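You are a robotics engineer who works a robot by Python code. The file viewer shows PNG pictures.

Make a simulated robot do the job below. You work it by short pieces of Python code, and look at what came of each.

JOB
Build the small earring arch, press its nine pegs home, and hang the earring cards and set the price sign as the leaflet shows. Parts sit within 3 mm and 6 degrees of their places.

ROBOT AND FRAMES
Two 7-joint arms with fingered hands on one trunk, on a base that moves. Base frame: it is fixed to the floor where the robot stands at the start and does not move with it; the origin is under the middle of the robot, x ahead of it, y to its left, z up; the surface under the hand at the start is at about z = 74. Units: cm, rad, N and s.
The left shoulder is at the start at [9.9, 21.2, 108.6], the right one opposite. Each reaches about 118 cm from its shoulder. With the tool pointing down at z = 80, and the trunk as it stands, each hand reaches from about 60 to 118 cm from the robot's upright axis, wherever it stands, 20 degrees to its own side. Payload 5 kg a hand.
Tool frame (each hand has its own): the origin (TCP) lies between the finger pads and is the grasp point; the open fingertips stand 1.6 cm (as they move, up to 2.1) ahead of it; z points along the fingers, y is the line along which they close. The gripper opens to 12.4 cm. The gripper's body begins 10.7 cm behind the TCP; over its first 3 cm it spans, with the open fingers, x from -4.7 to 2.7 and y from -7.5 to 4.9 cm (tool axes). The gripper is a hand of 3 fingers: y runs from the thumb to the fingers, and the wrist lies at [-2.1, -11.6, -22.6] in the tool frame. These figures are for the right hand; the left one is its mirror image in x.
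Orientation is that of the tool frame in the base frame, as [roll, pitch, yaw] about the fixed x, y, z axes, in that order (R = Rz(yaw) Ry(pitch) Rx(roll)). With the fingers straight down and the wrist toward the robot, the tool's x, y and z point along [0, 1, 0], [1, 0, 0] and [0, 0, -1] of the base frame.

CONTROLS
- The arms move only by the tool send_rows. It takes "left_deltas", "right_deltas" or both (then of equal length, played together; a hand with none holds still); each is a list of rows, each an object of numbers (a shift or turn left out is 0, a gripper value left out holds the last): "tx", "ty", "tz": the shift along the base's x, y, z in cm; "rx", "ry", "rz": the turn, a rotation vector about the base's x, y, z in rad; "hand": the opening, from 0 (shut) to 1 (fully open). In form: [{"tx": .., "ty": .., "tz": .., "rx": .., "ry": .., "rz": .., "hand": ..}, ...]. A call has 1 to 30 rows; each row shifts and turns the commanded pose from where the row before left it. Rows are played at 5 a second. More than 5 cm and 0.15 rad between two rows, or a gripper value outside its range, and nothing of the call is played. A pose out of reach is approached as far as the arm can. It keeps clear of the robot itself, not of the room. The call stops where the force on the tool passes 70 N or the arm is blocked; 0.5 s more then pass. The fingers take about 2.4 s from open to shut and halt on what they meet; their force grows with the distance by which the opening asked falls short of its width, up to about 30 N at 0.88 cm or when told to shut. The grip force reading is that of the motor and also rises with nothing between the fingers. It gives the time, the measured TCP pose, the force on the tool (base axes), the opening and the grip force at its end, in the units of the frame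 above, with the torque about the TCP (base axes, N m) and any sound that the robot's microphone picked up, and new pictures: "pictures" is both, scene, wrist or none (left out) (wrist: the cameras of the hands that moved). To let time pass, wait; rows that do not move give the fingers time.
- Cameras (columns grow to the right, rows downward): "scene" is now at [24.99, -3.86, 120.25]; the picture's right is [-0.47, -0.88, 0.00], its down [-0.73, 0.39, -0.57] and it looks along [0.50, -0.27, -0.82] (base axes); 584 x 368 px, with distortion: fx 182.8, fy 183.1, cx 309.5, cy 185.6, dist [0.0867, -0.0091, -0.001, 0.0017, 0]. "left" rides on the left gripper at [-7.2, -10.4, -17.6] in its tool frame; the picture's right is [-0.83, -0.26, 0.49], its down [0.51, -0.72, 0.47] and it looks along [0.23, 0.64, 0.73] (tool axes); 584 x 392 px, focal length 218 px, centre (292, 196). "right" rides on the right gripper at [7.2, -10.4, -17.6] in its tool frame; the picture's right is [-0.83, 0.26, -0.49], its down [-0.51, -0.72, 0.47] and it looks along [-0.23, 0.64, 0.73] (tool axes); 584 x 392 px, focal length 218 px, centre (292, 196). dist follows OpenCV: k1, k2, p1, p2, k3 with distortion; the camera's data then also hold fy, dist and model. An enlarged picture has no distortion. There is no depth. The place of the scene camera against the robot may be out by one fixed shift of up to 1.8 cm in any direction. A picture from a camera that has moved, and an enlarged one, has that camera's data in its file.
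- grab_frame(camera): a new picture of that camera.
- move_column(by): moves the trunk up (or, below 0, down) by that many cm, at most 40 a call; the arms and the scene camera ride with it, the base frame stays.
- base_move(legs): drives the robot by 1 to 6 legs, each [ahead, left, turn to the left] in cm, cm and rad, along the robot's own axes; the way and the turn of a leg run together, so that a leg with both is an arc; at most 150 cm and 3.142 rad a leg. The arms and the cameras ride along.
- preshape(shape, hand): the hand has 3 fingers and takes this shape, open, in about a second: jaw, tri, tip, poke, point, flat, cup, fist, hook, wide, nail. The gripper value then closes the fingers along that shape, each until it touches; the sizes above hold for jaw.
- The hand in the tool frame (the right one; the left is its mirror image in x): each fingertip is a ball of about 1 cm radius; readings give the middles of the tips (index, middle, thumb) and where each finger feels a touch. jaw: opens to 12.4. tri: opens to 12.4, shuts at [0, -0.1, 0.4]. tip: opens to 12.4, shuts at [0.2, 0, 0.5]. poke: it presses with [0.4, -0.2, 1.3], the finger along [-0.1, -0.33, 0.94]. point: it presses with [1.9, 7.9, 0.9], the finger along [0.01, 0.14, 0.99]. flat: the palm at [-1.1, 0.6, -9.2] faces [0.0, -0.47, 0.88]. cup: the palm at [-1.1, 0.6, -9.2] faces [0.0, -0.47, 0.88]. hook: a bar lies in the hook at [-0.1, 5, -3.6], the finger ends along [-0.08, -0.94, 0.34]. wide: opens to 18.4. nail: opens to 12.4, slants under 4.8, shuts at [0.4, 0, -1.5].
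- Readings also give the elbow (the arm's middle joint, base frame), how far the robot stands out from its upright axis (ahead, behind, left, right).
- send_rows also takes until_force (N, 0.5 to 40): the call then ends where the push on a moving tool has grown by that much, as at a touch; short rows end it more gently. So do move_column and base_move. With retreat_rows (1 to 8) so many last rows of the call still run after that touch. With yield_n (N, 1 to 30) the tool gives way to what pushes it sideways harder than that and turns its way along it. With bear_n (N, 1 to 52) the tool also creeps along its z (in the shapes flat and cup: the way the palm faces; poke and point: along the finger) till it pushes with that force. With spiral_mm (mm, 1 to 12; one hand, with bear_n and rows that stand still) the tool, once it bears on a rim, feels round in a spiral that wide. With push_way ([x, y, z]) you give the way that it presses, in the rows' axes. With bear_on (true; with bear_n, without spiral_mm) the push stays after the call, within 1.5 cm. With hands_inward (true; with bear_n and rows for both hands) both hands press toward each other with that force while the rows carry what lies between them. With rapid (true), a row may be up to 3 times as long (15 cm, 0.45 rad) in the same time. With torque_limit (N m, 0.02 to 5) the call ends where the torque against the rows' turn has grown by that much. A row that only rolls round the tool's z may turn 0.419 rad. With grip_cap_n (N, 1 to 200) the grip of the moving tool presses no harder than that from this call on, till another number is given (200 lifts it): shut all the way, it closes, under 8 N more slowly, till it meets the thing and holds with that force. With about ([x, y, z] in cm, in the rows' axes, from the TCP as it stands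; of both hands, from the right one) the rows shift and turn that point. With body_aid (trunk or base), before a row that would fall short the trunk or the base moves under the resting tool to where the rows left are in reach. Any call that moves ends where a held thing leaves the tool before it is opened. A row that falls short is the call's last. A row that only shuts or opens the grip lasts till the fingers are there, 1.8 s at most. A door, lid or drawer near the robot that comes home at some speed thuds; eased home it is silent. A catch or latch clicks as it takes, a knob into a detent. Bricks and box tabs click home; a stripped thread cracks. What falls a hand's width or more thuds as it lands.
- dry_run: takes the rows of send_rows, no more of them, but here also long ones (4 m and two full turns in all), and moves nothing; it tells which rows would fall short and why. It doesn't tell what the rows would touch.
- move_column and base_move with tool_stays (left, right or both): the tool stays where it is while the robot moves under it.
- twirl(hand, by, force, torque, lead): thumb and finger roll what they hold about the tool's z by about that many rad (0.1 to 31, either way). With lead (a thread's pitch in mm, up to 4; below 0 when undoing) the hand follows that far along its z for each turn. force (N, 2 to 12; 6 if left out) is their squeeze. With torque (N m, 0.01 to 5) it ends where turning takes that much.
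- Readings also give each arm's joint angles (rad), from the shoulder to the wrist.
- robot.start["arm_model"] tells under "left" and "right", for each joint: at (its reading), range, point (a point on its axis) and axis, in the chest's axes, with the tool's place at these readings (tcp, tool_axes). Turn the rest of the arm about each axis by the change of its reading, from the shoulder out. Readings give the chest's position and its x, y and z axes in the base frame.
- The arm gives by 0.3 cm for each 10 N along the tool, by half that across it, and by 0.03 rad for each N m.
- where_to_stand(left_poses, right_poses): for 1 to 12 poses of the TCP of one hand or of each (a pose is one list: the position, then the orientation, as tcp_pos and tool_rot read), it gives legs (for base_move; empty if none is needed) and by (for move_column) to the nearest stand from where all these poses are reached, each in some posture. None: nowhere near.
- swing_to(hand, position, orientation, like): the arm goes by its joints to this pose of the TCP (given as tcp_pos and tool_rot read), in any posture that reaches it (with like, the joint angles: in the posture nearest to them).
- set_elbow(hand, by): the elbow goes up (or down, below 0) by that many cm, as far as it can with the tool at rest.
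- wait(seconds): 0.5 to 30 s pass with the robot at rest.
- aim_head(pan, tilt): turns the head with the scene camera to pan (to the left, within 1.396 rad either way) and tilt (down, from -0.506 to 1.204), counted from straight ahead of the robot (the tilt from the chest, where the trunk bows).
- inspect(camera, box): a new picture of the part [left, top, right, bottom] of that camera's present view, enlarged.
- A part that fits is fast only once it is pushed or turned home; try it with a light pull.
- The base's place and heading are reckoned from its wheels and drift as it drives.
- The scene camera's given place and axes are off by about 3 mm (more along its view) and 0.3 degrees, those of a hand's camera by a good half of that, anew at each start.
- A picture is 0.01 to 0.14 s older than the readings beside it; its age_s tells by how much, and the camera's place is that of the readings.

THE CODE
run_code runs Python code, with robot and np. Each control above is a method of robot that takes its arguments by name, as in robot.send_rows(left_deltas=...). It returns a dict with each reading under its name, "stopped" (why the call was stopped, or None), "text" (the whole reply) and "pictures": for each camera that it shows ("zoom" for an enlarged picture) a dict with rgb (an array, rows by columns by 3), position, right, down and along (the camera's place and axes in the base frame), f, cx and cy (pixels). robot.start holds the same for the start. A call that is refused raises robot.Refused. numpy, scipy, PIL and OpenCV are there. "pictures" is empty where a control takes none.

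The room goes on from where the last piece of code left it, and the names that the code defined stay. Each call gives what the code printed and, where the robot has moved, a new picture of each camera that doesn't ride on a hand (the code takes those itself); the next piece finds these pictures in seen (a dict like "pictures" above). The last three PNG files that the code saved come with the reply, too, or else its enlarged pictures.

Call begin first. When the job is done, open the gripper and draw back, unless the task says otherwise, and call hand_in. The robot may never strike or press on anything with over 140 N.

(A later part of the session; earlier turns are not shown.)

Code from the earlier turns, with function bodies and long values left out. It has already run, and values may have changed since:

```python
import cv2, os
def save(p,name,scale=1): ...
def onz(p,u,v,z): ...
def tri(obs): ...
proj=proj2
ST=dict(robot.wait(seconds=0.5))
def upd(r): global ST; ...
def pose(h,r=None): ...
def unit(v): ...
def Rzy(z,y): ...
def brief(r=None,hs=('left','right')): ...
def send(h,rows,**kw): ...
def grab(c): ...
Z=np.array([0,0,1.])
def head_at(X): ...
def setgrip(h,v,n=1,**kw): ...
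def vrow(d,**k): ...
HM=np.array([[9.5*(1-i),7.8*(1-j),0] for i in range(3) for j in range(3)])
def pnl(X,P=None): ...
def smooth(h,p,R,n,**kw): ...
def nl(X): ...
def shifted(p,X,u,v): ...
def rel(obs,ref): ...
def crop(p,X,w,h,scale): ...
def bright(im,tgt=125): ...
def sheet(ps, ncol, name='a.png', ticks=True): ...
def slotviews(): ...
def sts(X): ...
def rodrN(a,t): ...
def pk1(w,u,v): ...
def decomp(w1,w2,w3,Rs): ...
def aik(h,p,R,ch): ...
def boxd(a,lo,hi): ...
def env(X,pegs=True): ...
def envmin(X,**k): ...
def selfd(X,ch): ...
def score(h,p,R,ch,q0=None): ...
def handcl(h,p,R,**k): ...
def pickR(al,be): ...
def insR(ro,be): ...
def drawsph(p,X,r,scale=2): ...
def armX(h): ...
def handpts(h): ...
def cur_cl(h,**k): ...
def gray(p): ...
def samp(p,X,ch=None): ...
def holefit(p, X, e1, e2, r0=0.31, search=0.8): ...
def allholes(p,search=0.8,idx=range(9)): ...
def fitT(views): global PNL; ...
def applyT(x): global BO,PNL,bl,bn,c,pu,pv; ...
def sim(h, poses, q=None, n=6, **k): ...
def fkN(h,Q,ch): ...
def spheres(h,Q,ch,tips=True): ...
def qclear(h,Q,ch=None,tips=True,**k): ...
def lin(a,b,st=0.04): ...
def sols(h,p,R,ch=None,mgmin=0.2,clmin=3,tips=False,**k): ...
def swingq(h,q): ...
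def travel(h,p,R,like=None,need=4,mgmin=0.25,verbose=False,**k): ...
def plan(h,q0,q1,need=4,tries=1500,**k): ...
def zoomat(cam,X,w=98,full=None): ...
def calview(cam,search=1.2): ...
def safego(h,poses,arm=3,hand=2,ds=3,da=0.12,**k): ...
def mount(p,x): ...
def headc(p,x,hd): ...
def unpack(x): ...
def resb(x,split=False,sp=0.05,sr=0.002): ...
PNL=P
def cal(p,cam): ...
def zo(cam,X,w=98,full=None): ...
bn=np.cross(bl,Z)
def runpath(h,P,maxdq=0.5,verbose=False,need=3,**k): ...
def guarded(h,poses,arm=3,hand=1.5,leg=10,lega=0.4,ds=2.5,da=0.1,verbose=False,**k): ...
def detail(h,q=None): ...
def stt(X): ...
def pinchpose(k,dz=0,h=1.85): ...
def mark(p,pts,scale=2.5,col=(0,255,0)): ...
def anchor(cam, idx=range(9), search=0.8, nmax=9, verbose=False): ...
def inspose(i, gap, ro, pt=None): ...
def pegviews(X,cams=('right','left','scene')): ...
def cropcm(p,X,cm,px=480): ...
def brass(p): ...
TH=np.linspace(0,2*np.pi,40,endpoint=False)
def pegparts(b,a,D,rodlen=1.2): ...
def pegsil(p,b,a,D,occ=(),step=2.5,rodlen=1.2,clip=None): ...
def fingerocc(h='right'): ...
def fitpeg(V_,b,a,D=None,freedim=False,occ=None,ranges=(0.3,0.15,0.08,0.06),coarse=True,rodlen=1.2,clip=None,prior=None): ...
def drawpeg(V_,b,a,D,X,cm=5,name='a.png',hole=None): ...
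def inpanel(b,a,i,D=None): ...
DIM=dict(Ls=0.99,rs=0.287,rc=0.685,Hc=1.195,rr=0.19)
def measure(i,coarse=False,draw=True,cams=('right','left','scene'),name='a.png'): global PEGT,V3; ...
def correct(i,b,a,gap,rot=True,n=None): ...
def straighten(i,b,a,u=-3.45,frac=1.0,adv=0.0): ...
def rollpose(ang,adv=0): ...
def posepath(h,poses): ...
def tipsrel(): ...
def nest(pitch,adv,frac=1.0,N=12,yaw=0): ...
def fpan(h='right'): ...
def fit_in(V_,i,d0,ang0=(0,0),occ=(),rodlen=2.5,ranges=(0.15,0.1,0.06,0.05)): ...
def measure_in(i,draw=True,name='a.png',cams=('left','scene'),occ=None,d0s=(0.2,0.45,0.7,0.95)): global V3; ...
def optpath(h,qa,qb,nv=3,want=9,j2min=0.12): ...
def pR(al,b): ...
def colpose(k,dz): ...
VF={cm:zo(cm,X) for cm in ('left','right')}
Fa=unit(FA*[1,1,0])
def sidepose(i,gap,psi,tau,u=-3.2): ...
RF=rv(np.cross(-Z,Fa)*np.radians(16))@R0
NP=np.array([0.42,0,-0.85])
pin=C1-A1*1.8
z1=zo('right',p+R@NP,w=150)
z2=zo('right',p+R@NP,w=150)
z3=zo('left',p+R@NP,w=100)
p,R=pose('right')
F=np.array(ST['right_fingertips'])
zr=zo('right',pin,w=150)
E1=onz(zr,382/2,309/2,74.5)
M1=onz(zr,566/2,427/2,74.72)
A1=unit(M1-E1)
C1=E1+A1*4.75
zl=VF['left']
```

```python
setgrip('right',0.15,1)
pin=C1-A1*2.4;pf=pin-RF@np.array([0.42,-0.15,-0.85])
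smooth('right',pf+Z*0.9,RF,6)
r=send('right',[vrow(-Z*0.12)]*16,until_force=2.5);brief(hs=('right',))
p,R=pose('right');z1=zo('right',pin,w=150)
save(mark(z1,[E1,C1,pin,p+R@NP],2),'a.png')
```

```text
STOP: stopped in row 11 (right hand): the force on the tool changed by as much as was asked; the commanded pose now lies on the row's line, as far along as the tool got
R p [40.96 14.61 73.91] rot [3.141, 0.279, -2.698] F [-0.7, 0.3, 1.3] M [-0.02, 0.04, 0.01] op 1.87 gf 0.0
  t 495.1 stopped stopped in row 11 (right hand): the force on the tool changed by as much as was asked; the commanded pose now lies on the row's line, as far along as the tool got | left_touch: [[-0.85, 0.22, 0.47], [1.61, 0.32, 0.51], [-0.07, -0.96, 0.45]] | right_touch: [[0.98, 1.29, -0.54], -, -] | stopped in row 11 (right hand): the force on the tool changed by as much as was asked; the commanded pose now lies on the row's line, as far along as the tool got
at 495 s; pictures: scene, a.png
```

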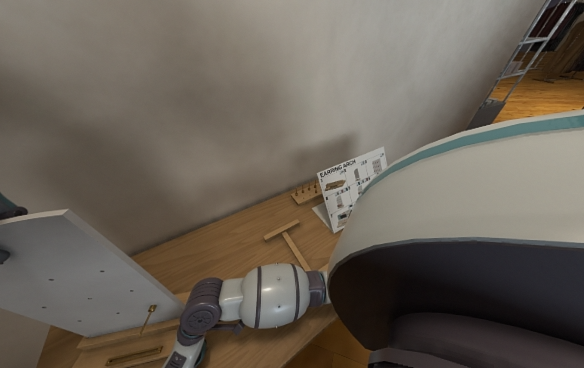

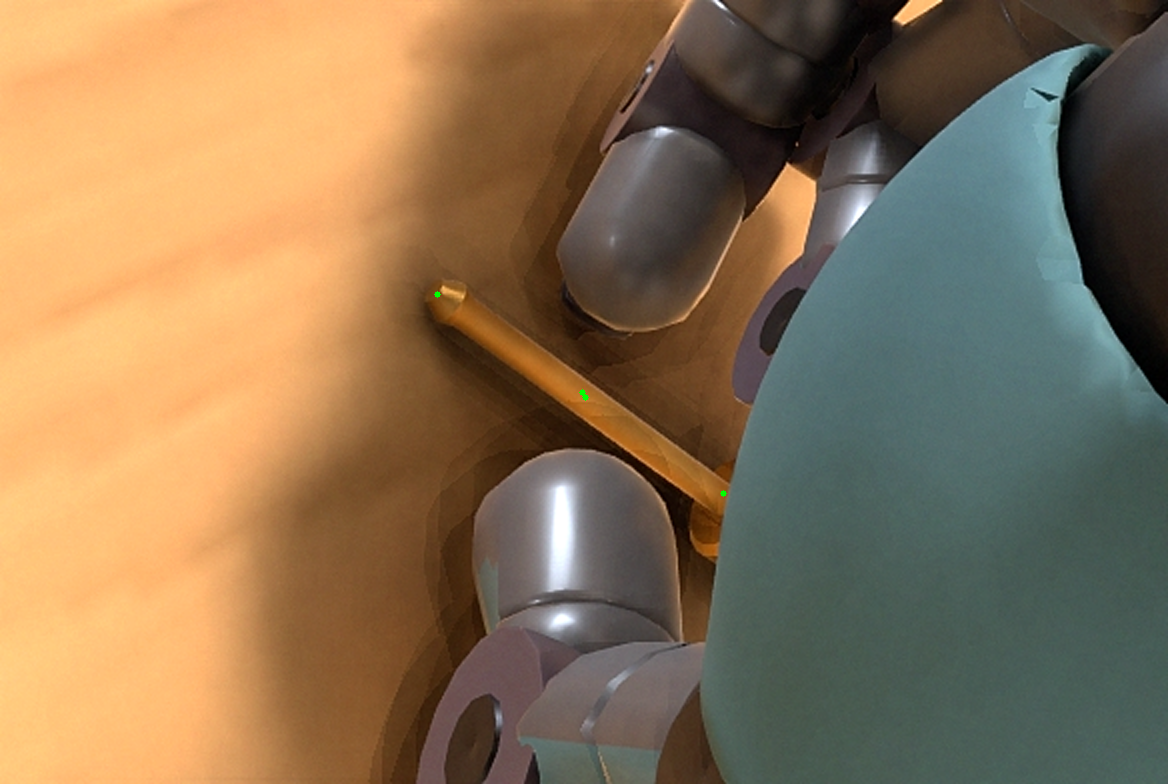

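```python
r=send('right',[{}]*4,bear_n=3,push_way=[0,0,-1]);brief(hs=('right',))
r=send('right',[{'hand':0.0}]+[{}]*7,bear_n=3,push_way=[0,0,-1]);brief(hs=('right',));print(ST['right_fingertips'])
z1=zo('right',pin,w=150)
r=send('right',[vrow(Z*0.4)]*4+[{}]);brief(hs=('right',));print(ST['right_fingertips'])
p,R=pose('right');z2=zo('right',p+R@NP,w=150);z3=zo('left',p+R@NP,w=100)
save(np.hstack([mark(z,[E1,C1,pin],1) for z in (z1,z2,z3)]),'a.png')
```

```text
R p [40.96 14.61 73.91] rot [3.141, 0.279, -2.698] F [-1.0, -1.1, 3.2] M [0.07, 0.03, -0.01] op 1.88 gf 0.1
  t 496.2 stopped None | left_mean force: [0.25, 0.25, 0.03] | left_touch: [[-0.9, 0.19, 0.53], [1.56, 0.27, 0.55], [-0.14, -0.9, 0.47]] | right_mean force: [0.17, -0.27, 2.58] | right_touch: [[1.04, 1.33, -0.5], -, -]
R p [40.95 14.64 73.92] rot [3.141, 0.277, -2.7] F [-0.7, 0.9, 3.4] M [-0.01, 0.05, -0.03] op 0.0 gf 6.3
  t 498.9 stopped None | left_mean force: [0.05, 0.14, -0.13] | left_touch: [[-0.95, 0.23, 0.51], [1.53, 0.34, 0.52], [-0.09, -0.92, 0.38]] | right_mean force: [-0.25, 1.23, 3.22] | right_touch: [[0.52, 0.11, -0.72], -, [-0.04, -0.3, -0.85]]
[[0.67, 0.73, -1.47], [-1.35, -0.39, -6.95], [0.32, -1.11, -1.62]]
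R p [40.99 14.62 75.46] rot [3.141, 0.279, -2.698] F [-0.3, 1.0, -0.1] M [0.0, 0.0, 0.01] op 0.0 gf 2.6
  t 500.2 stopped None | left_touch: [[-0.81, 0.26, 0.44], [1.5, 0.26, 0.46], [-0.08, -0.86, 0.41]] | right_touch: [[0.12, 0.06, -0.75], -, [-0.1, -0.27, -0.69]]
[[0.55, 0.81, -1.39], [-1.35, -0.46, -6.63], [0.32, -1.11, -1.62]]
at 500 s; pictures: scene, a.png
```

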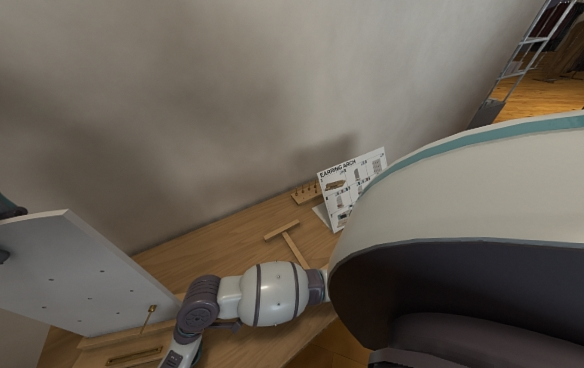

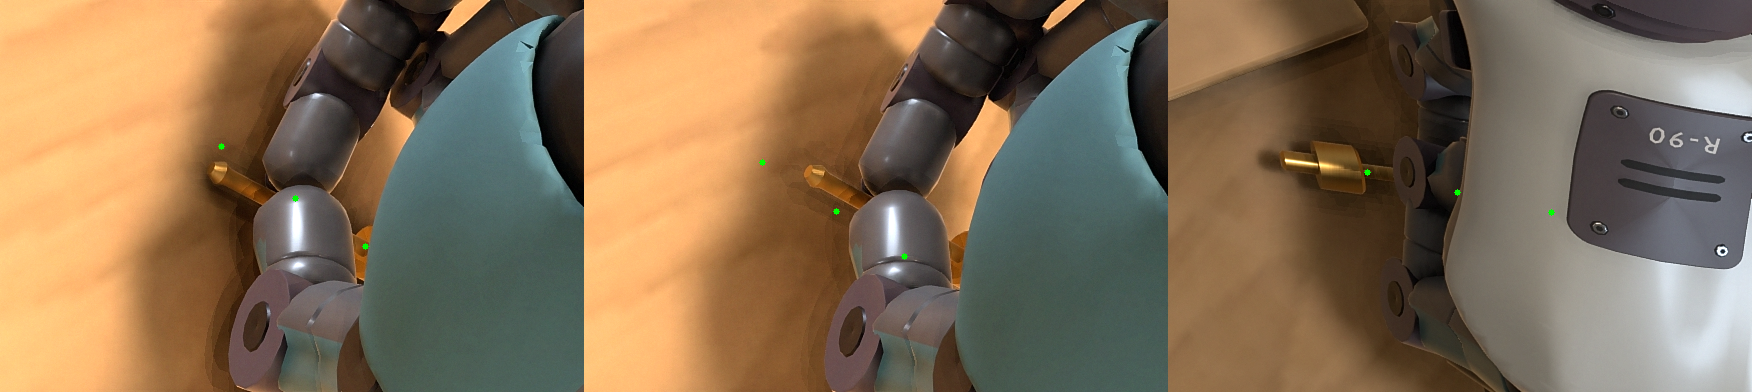

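```python
for k in range(4):
    r=upd(robot.wait(seconds=5));print(ST['right_opening'],ST['right_grip_force'],ST.get('right_touch'),ST['right_fingertips'][0],ST['right_fingertips'][2])
z4=zo('right',p+R@NP,w=150);z5=zo('left',p+R@NP,w=100)
r=head_at(p);zs=zo('scene',p+R@NP,w=98)
save(np.hstack([mark(z,[E1,C1,pin],1)[:360] for z in (z4,z5,zs)]),'a.png')
```

```text
0.0 2.8 [[0.06, 0.02, -0.8], None, [-0.05, -0.28, -0.87]] [0.55, 0.81, -1.39] [0.32, -1.11, -1.62]
0.0 3.0 [[0.13, 0.07, -0.8], None, [-0.17, -0.3, -0.78]] [0.55, 0.81, -1.39] [0.32, -1.11, -1.62]
0.0 2.8 [[0.05, 0.09, -0.83], None, [-0.05, -0.32, -0.74]] [0.55, 0.81, -1.39] [0.32, -1.11, -1.62]
0.0 3.4 [[0.11, -0.03, -0.81], None, [-0.07, -0.3, -0.87]] [0.55, 0.81, -1.39] [0.32, -1.11, -1.62]
at 522 s; pictures: scene, a.png
```

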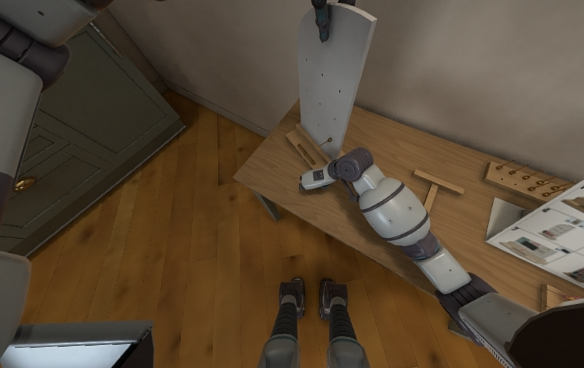

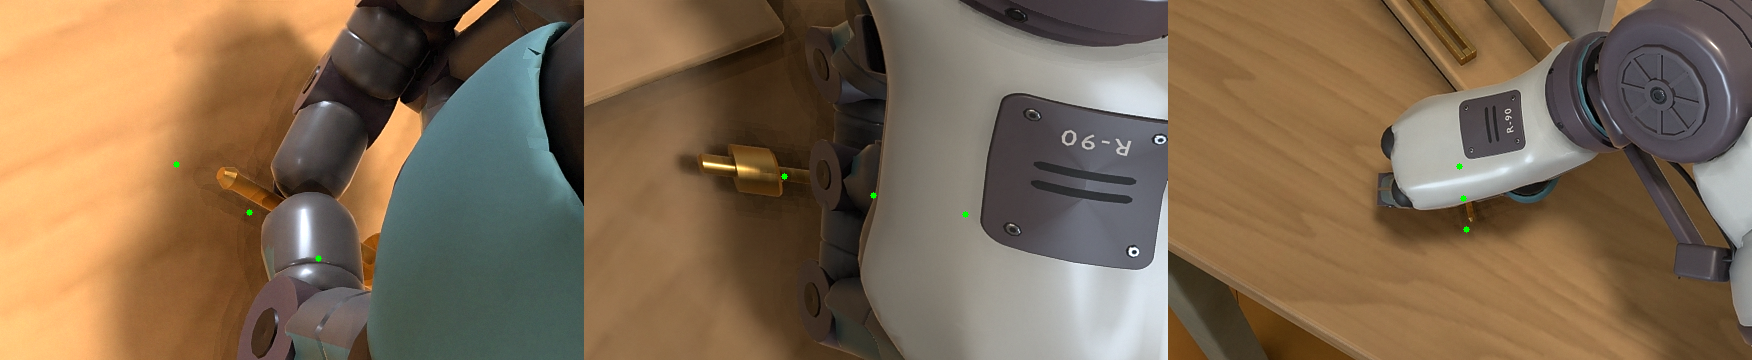

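```python
p,R=pose('right');smooth('right',p+Z*2,R,6);p,R=pose('right');print(ST['right_grip_force'],ST.get('right_touch'))
z4=zo('right',p+R@NP,w=150);z5=zo('left',p+R@NP,w=100);zs=zo('scene',p+R@NP,w=98)
a0=A1.copy();b0=p+R@[0.42,-0.15,-0.85]+a0*3.6
pts=[b0+a0*0.99,b0,b0-a0*1.2,b0-a0*5.95]
save(np.hstack([mark(z,pts,1)[:360] for z in (z4,z5,zs)]),'a.png')
```

```text
3.3 [[0.12, -0.02, -0.8], None, [0.01, -0.29, -0.88]]
at 524 s; pictures: scene, a.png
```

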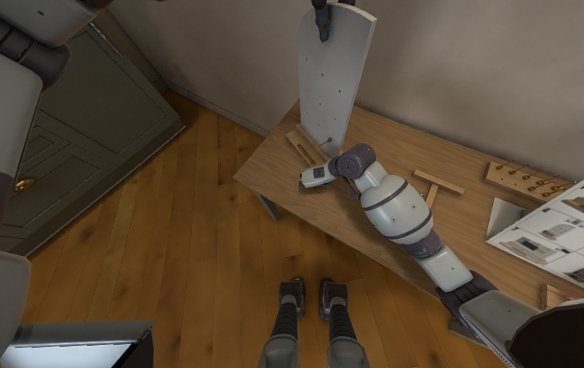

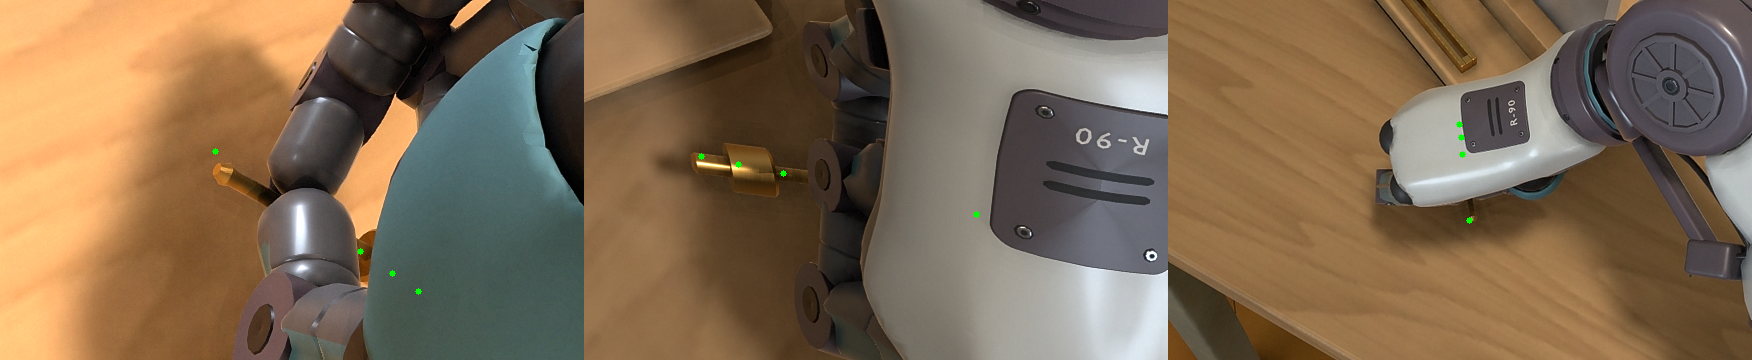

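```python
p,R=pose('right')
a_t=R.T@A1;b_t=np.array([0.42,-0.35,-0.75])+a_t*3.7;print(a_t,b_t)
PEGT=dict(a=a_t,b=b_t)
def sidep(i,gap,psi):
    n_=-PNL[1][:,2];y=PNL[1][:,0]*np.cos(psi)+PNL[1][:,1]*np.sin(psi)
    R=Rzy(n_,y)@Rzy(PEGT['a'],[0,1,0]).T
    return pnl(HM[i])-n_*gap-R@PEGT['b'],R
for psi in (0,15,30,45,60,75):
    tg=sidep(5,8,np.radians(psi));tg2=sidep(5,0,np.radians(psi))
    print(psi,sim('right',[(p+Z*12-bn*3,R),tg,tg2],pegs=False))
```

```text
[-0.98  0.03  0.2 ] [-3.2  -0.26 -0.  ]
0 {'arm': 5.0, 'hand': 0.8, 'mg': 0.08, 'err': 0.0, 'q': array([-0.  , -0.23, -0.01,  1.99,  2.29, -0.69, -2.27])}
15 {'arm': 6.2, 'hand': 0.8, 'mg': 0.18, 'err': 0.0, 'q': array([ 0.17,  0.49, -0.53,  2.14,  1.25,  0.32, -0.98])}
30 {'arm': 6.2, 'hand': 0.7, 'mg': 0.15, 'err': 0.0, 'q': array([ 0.03,  0.04, -0.18,  2.27,  0.73, -0.4 , -0.72])}
45 {'arm': 6.2, 'hand': 0.7, 'mg': 0.11, 'err': 0.0, 'q': array([ 0.12, -0.  , -0.18,  2.35,  0.39, -0.8 , -0.46])}
60 {'arm': 6.2, 'hand': 0.8, 'mg': 0.09, 'err': 0.0, 'q': array([ 0.27,  0.04, -0.24,  2.37,  0.22, -1.17, -0.29])}
75 {'arm': 6.2, 'hand': 0.8, 'mg': 0.13, 'err': 0.0, 'q': array([ 0.45,  0.08, -0.33,  2.34,  0.16, -1.53, -0.19])}
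at 524 s; pictures: none, as the robot has not moved
```

```python
PSI=np.radians(45)
head_at(pnl(HM[5]))
guarded('right',[(p+Z*12-bn*3,R),sidep(5,8,PSI),sidep(5,3.5,PSI)],pegs=False,ds=1.5,da=0.06,verbose=True)
brief(hs=('right',))
b,a,tip,ang,e=measure(5,coarse=True)
```

```text
[ 0.42  0.39 -0.57  2.17  0.78 -1.42 -0.93] (6.7, 8.9) pred 6.2
   [ 0.48  0.35 -0.56  2.26  0.79 -1.55 -0.83] (7.3, 10.6) pred 6.9
   [ 0.37  0.31 -0.46  2.33  0.7  -1.36 -0.73] (7.4, 10.3) pred 7.3
   [ 0.24  0.22 -0.37  2.37  0.56 -1.17 -0.65] (8.7, 10.4) pred 7.3
   [ 0.16  0.19 -0.4   2.41  0.33 -0.93 -0.4 ] (11.2, 10.0) pred 10.2
   [ 0.09  0.12 -0.43  2.4   0.03 -0.73 -0.11] (13.6, 8.7) pred 13.0
   [ 0.17  0.25 -0.41  2.38  0.06 -0.73  0.03] (10.3, 4.3) pred 11.7
R p [ 49.06  17.13 100.1 ] rot [2.353, 0.105, 2.389] F [-0.2, -1.4, -0.1] M [0.01, 0.0, -0.01] op 0.0 gf 2.4
  t 535.0 stopped None | left_touch: [[-0.88, 0.15, 0.53], [1.58, 0.27, 0.54], [-0.14, -0.97, 0.38]] | right_touch: [[0.07, 0.04, -0.88], -, [-0.02, -0.44, -0.79]]
  tip up -0.394 left 0.374 gap 2.356 tilt [-2.6  4.9] res 0.010 n [0, 79, 0] in tool [-3.27 -0.39  0.69] [-0.95  0.06  0.29]
at 535 s; pictures: scene, a.png
```

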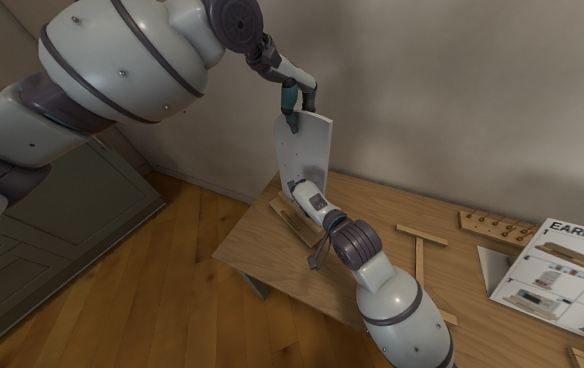

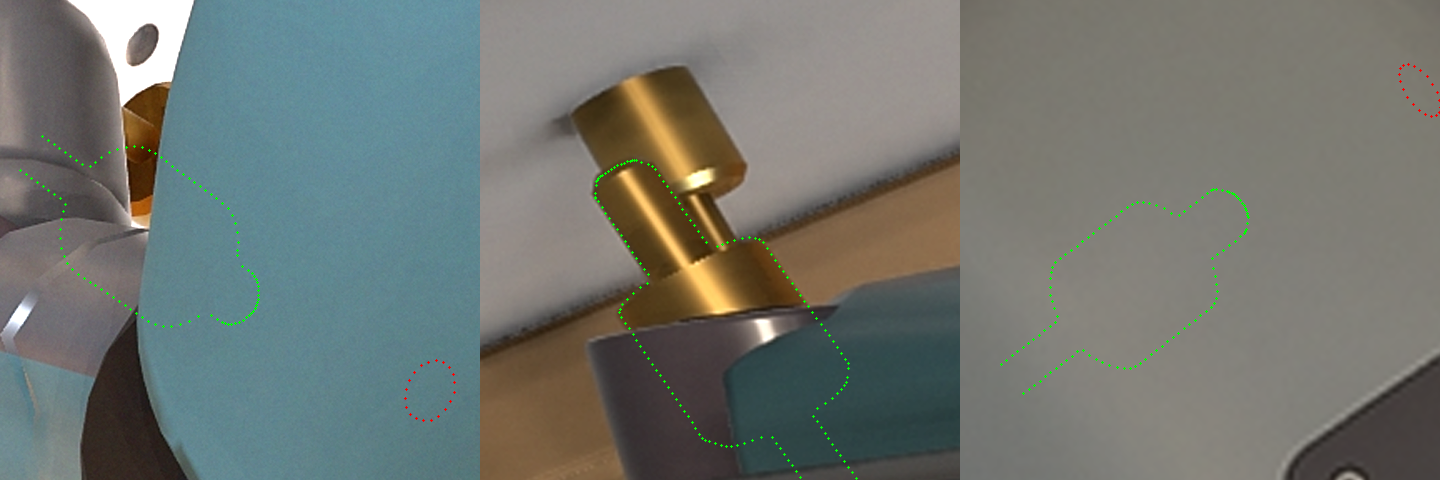

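```python
PEGT=dict(a=a_t,b=np.array([-3.3,-0.3,0.1]))
for ps in (10,0,-10,-20):
    print(ps,sim('right',[sidep(5,3.5,np.radians(ps)),sidep(5,0,np.radians(ps))],pegs=False))
guarded('right',[sidep(5,3.0,np.radians(5))],pegs=False,ds=1.5,da=0.06,verbose=True)
brief(hs=('right',))
p,R=pose('right');b0=p+R@PEGT['b'];a0=R@PEGT['a'];V3=pegviews(b0)
drawpeg(V3,b0,a0,DIM,b0,6,hole=5)
```

```text
10 {'arm': 7.0, 'hand': 0.9, 'mg': 0.16, 'err': 0.0, 'q': array([ 0.05,  0.23, -0.32,  2.1 ,  0.07,  0.25,  0.09])}
0 {'arm': 4.3, 'hand': 0.9, 'mg': 0.17, 'err': 0.0, 'q': array([ 0.06,  0.19, -0.32,  1.99,  0.07,  0.5 ,  0.1 ])}
-10 {'arm': 1.8, 'hand': 0.9, 'mg': 0.17, 'err': 0.0, 'q': array([ 0.1 ,  0.15, -0.33,  1.87,  0.08,  0.74,  0.11])}
-20 {'arm': -0.3, 'hand': 0.9, 'mg': 0.17, 'err': 0.0, 'q': array([ 0.15,  0.11, -0.34,  1.75,  0.1 ,  0.97,  0.12])}
   [ 0.04  0.23 -0.37  2.25  0.04 -0.15  0.04] (10.9, 4.2) pred 11.0
   [ 0.03  0.18 -0.35  2.07  0.05  0.36  0.06] (5.8, 3.7) pred 5.7
R p [ 49.5   16.75 100.48] rot [1.673, -0.029, 2.352] F [-0.5, 0.1, -0.1] M [0.04, 0.01, 0.02] op 0.0 gf 2.7
  t 538.1 stopped None | left_touch: [[-0.93, 0.22, 0.53], [1.55, 0.32, 0.48], [-0.1, -1.09, 0.46]] | right_touch: [[0.14, 0.0, -0.8], -, [-0.07, -0.36, -0.64]]
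at 538 s; pictures: scene, a.png
```

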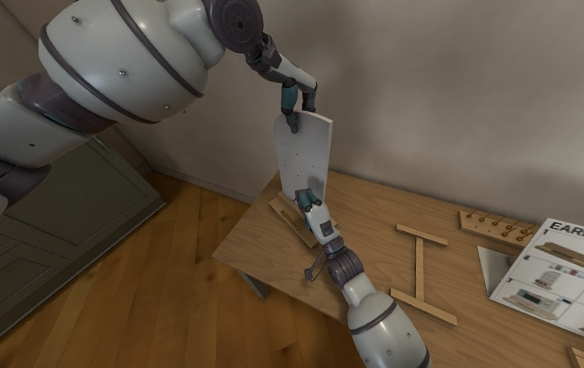

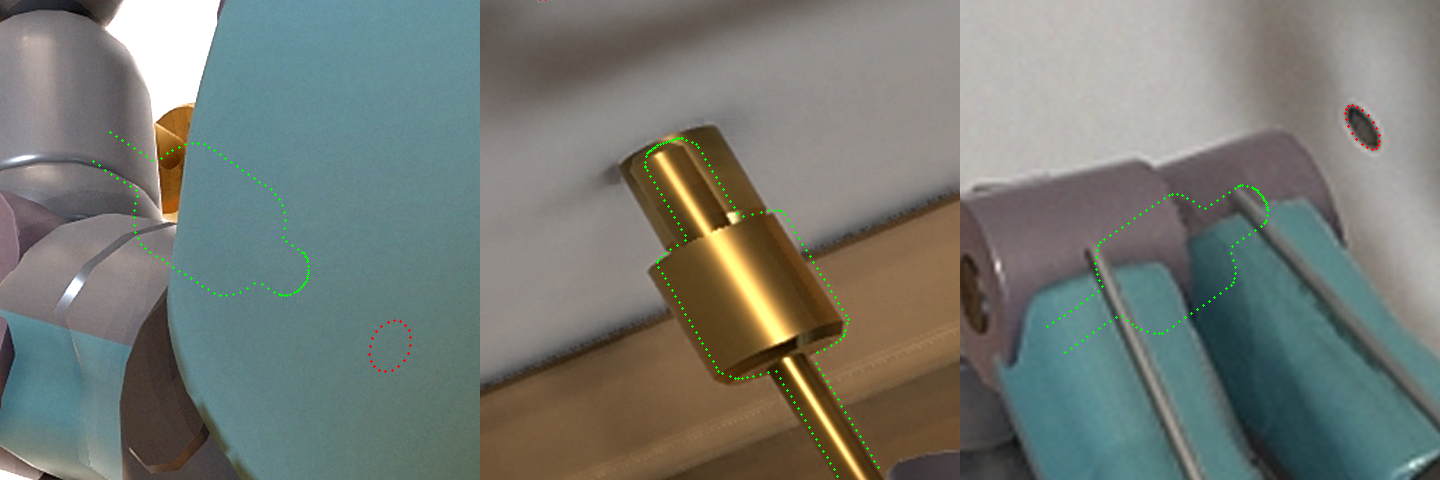

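```python
X=b0-a0*2.8
oR=anchor('right',verbose=True);oL=anchor('left',verbose=True)
zR=mount(zo('right',X,w=98,full=oR[1]),oR[0]);zL=mount(zo('left',b0-a0*2.3,w=98,full=oL[1]),oL[0])
pts=[b0+a0*0.99,b0,b0-a0*1.195,b0-a0*5.95]
save(mark(zR,pts,2.5),'a.png');save(mark(zL,pts,2.5),'b.png')
```

```text
right [0, 3, 6, 7] [-0.029, -0.283, 0.072, -0.003, 0.007, 0.001] rms 0.0025
left [0, 3, 1, 4, 2, 6] [-0.037, -0.079, 0.101, -0.004, 0.008, 0.005] rms 0.0031
at 538 s; pictures: a.png, b.png
```

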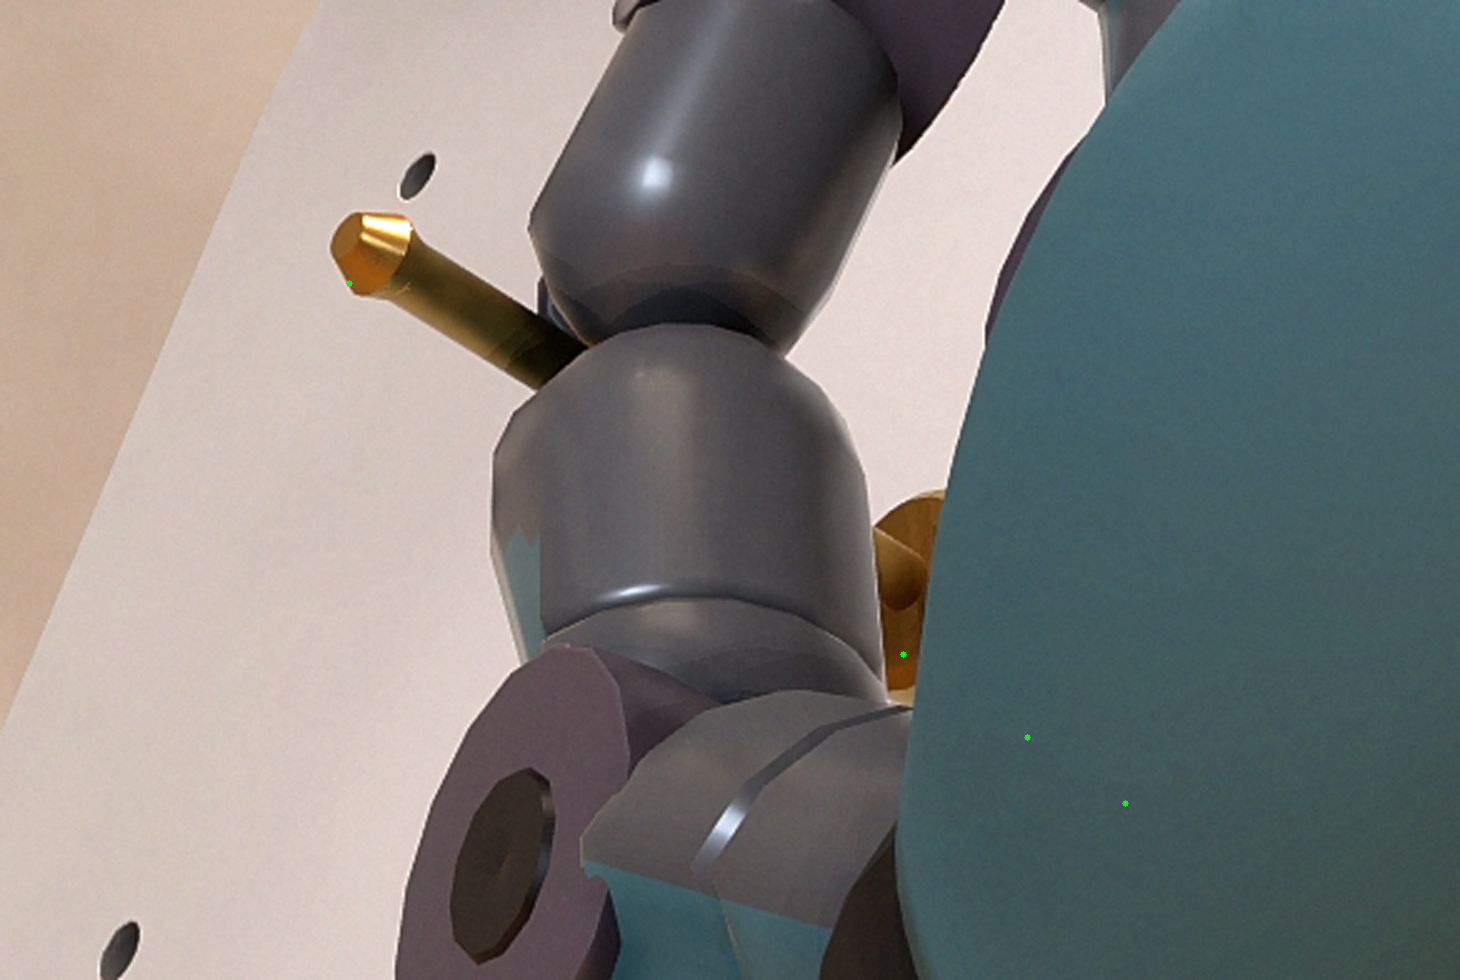

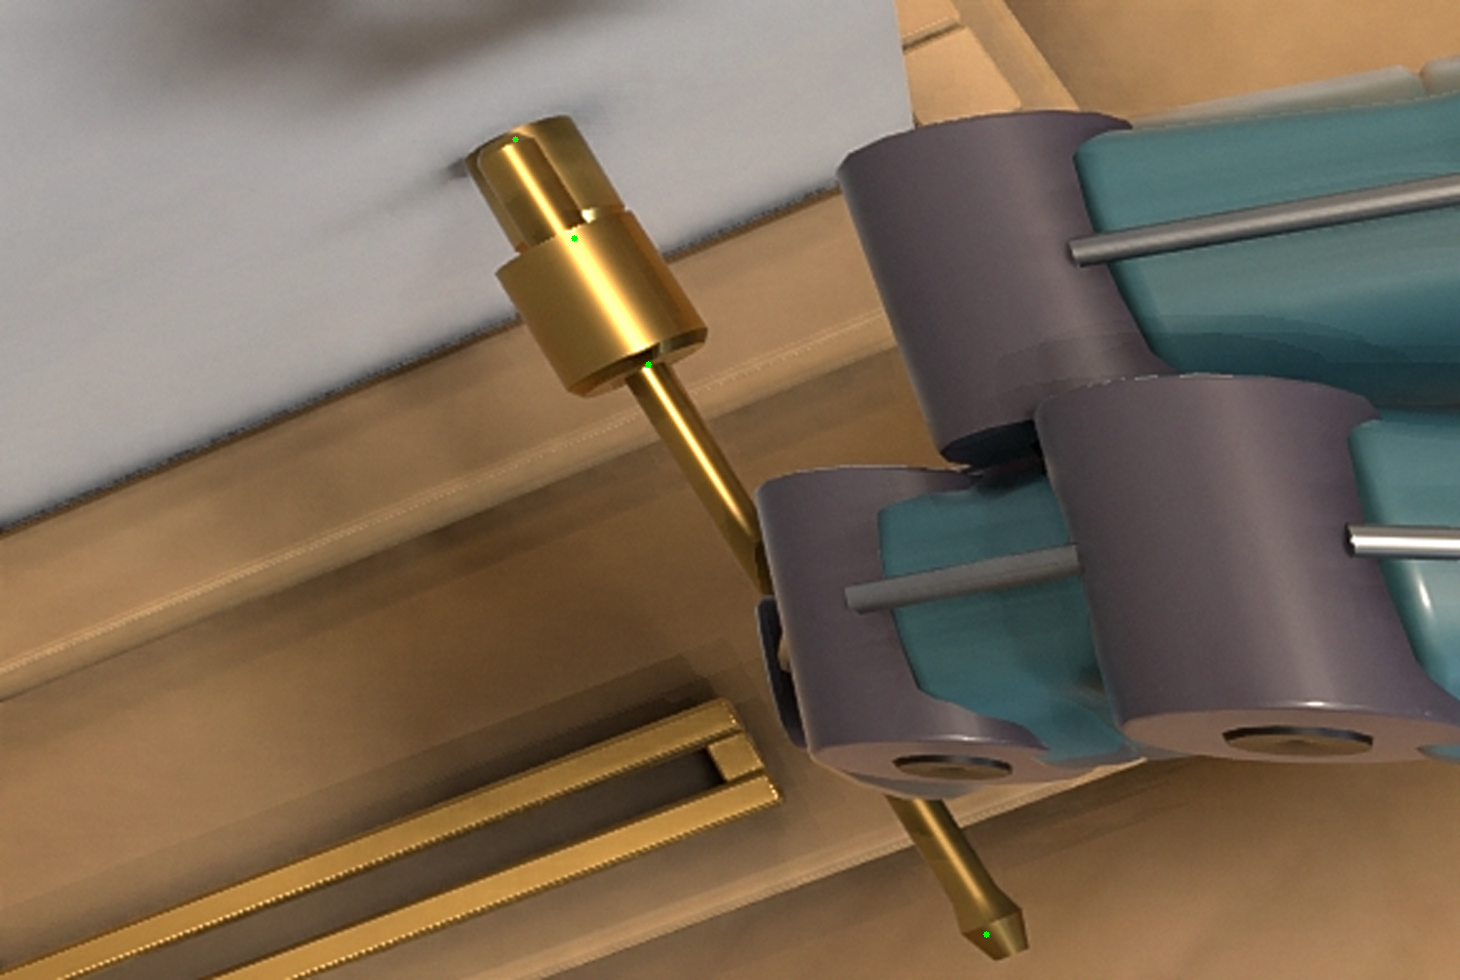

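```python
k1=tri([(zR,347/2.5,238/2.5),(zL,1008/2.5,952/2.5)]);k2=tri([(zR,902/2.5,578/2.5),(zL,641/2.5,364/2.5)])
print(k1,k2,np.linalg.norm(k1[0]-k2[0]))
a=unit(k2[0]-k1[0]);b=k2[0]+a*1.195
print(inpanel(b,a,5),proj(zL,b+a*0.99)*2.5,proj(zL,b)*2.5)
p,R=pose('right');print(R.T@a,R.T@(b-p))
print(unit(b-zR['position'])@PNL[1],unit(b-zL['position'])@PNL[1])
```

```text
(array([ 46.73,  17.77, 100.41]), [0.00042888766611179254, 0.0004288876661187076]) (array([ 50.86,  15.22, 100.61]), [0.031856296662363975, 0.031856296662363885]) 4.859565802313221
(array([0.69, 0.1 , 1.95]), array([3.43, 1.83])) [[497.31 140.32]] [[560.69 241.07]]
[-0.97  0.09  0.23] [-3.2   0.28  0.14]
[ 0.36  0.69 -0.63] [-0.99  0.01 -0.17]
at 538 s; pictures: none, as the robot has not moved
```

```python
def camR(z): return np.column_stack([z['right'],z['down'],z['along']])
fullR=mount(cal(oR[1],'right'),oR[0])
PC=dict(a=camR(fullR).T@a,b=camR(fullR).T@(b-fullR['position']))
def meas_side(i,draw=True):
    global zR,zL
    oR=anchor('right',verbose=True);oL=anchor('left')
    f_=mount(cal(oR[1],'right'),oR[0]);a=camR(f_)@PC['a'];b=f_['position']+camR(f_)@PC['b']
    tip,ang=inpanel(b,a,i);print('  tip',np.round(tip,3),'ang',np.round(ang,1))
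    zR=mount(zo('right',b-a*2.8,w=98,full=oR[1]),oR[0]);zL=mount(zo('left',b-a*2.3,w=98,full=oL[1]),oL[0])
    if draw:
        q=cropcm(zL,b+a*0.3,3.5,660);im=bright(q['rgb']).copy()
        for s in pegsil(q,b,a,DIM,step=9): cv2.circle(im,(int(s[4][0]),int(s[4][1])),1,(0,255,0),-1)
        for u in proj(q,pnl(HM[i]+0.32*np.stack([np.cos(TH[::2]),np.sin(TH[::2]),0*TH[::2]],1))): cv2.circle(im,(int(u[0]),int(u[1])),1,(255,0,0),-1)
        im2=mark(zR,[b-a*1.195,b-a*6.05],660/392)
        save(np.hstack([im[:659],im2[:659]]),'a.png')
    return b,a,tip,ang
r=correct(5,b,a,0.6);brief(hs=('right',))
b,a,tip,ang=meas_side(5)
save(bright(grab('right')['rgb']),'b.png',2)
```

```text
R p [ 50.69  16.04 100.02] rot [1.682, -0.087, 2.319] F [0.1, -0.4, -0.7] M [-0.04, 0.0, -0.01] op 0.0 gf 2.7
  t 539.2 stopped None | left_mean force: [-0.67, -0.43, 0.35] | left_touch: [[-0.75, 0.14, 0.5], [1.55, 0.27, 0.55], [-0.03, -0.91, 0.4]] | right_mean force: [0.06, -0.25, -0.63] | right_touch: [[0.12, 0.01, -0.74], -, [-0.17, -0.35, -0.7]]
right [0, 3, 6, 7] [-0.016, -0.196, 0.058, -0.003, 0.006, 0.002] rms 0.0016
  tip [ 0.01 -0.07  0.54] ang [0.  0.1]
at 539 s; pictures: scene, a.png, b.png
```

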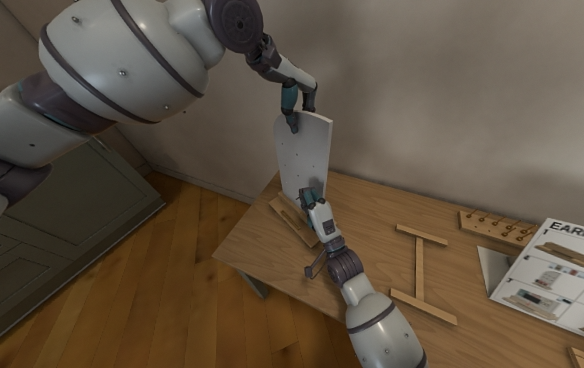

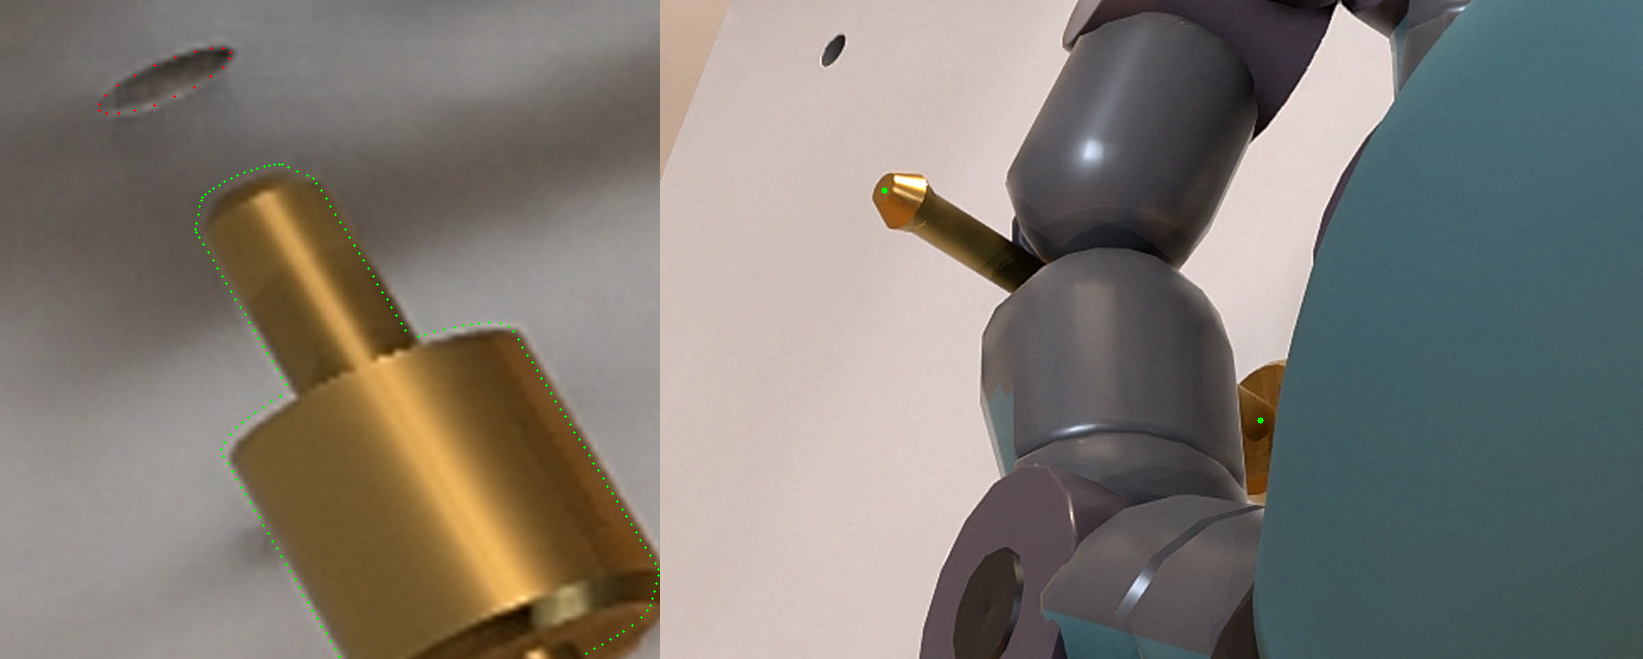

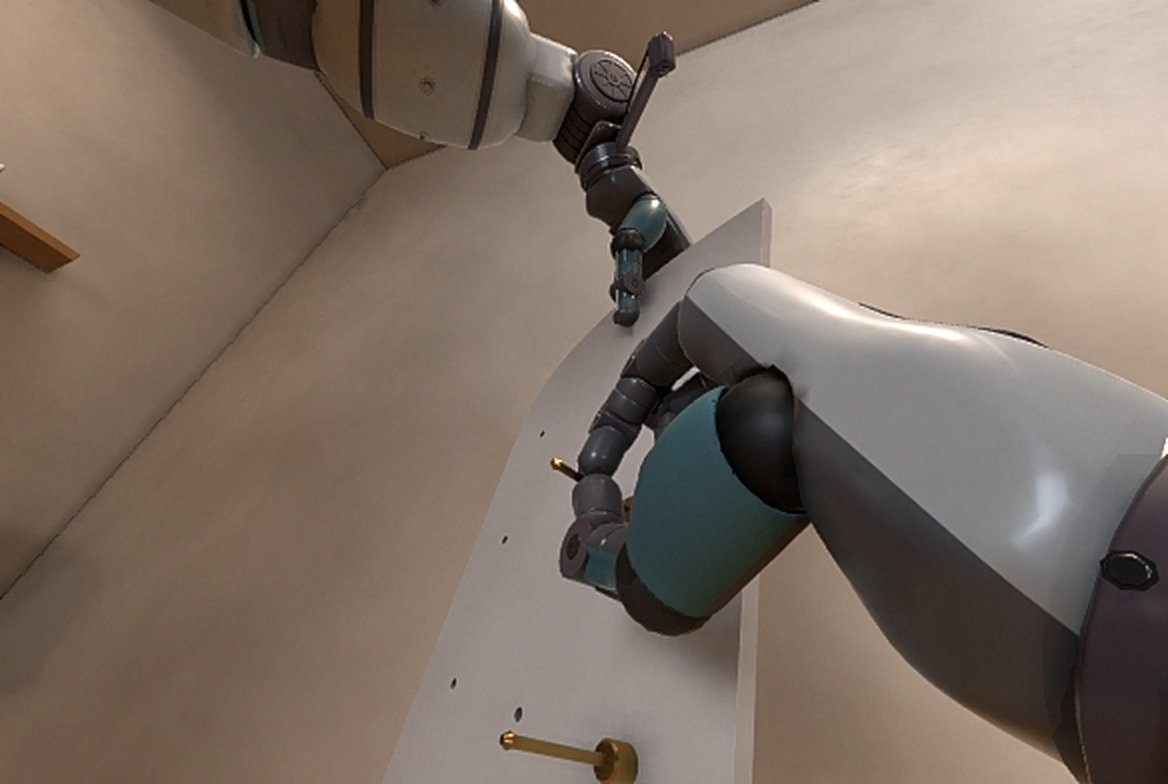

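```python
nn=-PNL[1][:,2];UP=PNL[1][:,0];LF=PNL[1][:,1]
r=send('right',[vrow(nn*0.15+LF*0.027)]*3+[{},{}]);print(fpan())
b,a,tip,ang=meas_side(5,draw=False)
d=-tip[0]*UP-(tip[1]-0.01)*LF
r=send('right',[vrow(d/2+nn*0.03)]*2+[vrow(nn*0.05)]*5+[{},{},{}]);print(fpan(),ST['right_grip_force'],ST.get('right_touch'))
b,a,tip,ang=meas_side(5)
```

```text
[0.  0.2 0.4]
right [0, 3, 6, 7] [-0.0, -0.23, 0.14, -0.003, 0.005, 0.003] rms 0.0012
  tip [0.01 0.08 0.2 ] ang [0.  0.1]
[-0.2  0.4  0.3] 3.0 [[0.1, -0.02, -0.7], None, [0.07, -0.29, -0.81]]
right [0, 1, 3, 4, 6, 7] [-0.045, -0.245, 0.052, -0.002, 0.007, 0.0] rms 0.0015
  tip [-0.07  0.03 -0.06] ang [ 0.1 -0. ]
at 542 s; pictures: scene, a.png
```

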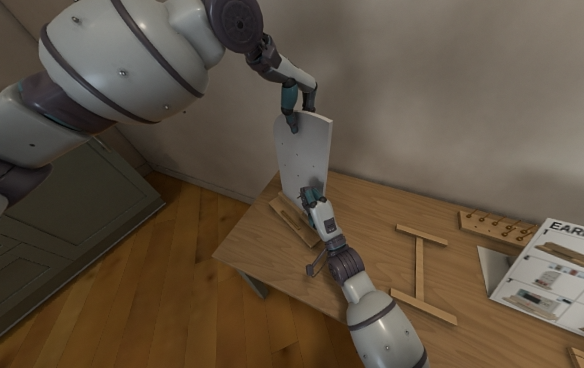

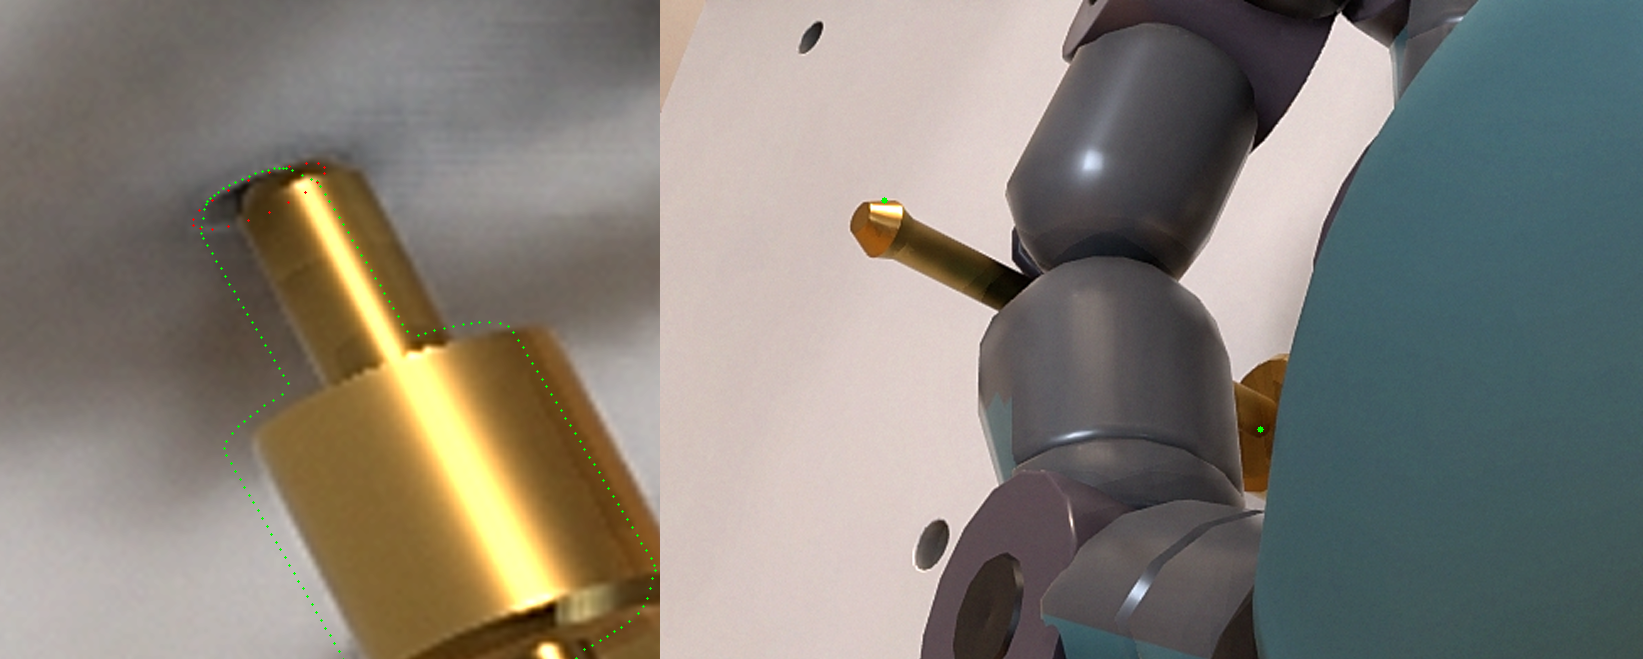

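```python
pts=[b+a*0.99,b,b-a*1.195,b-a*6.05]
save(mark(zR,pts,2.5),'a.png');save(mark(zL,pts,2.5),'b.png');print(ST['right_fingertips'])
```

```text
[[0.68, 0.65, -1.41], [-1.27, -0.43, -6.49], [0.27, -1.1, -1.52]]
at 542 s; pictures: a.png, b.png
```

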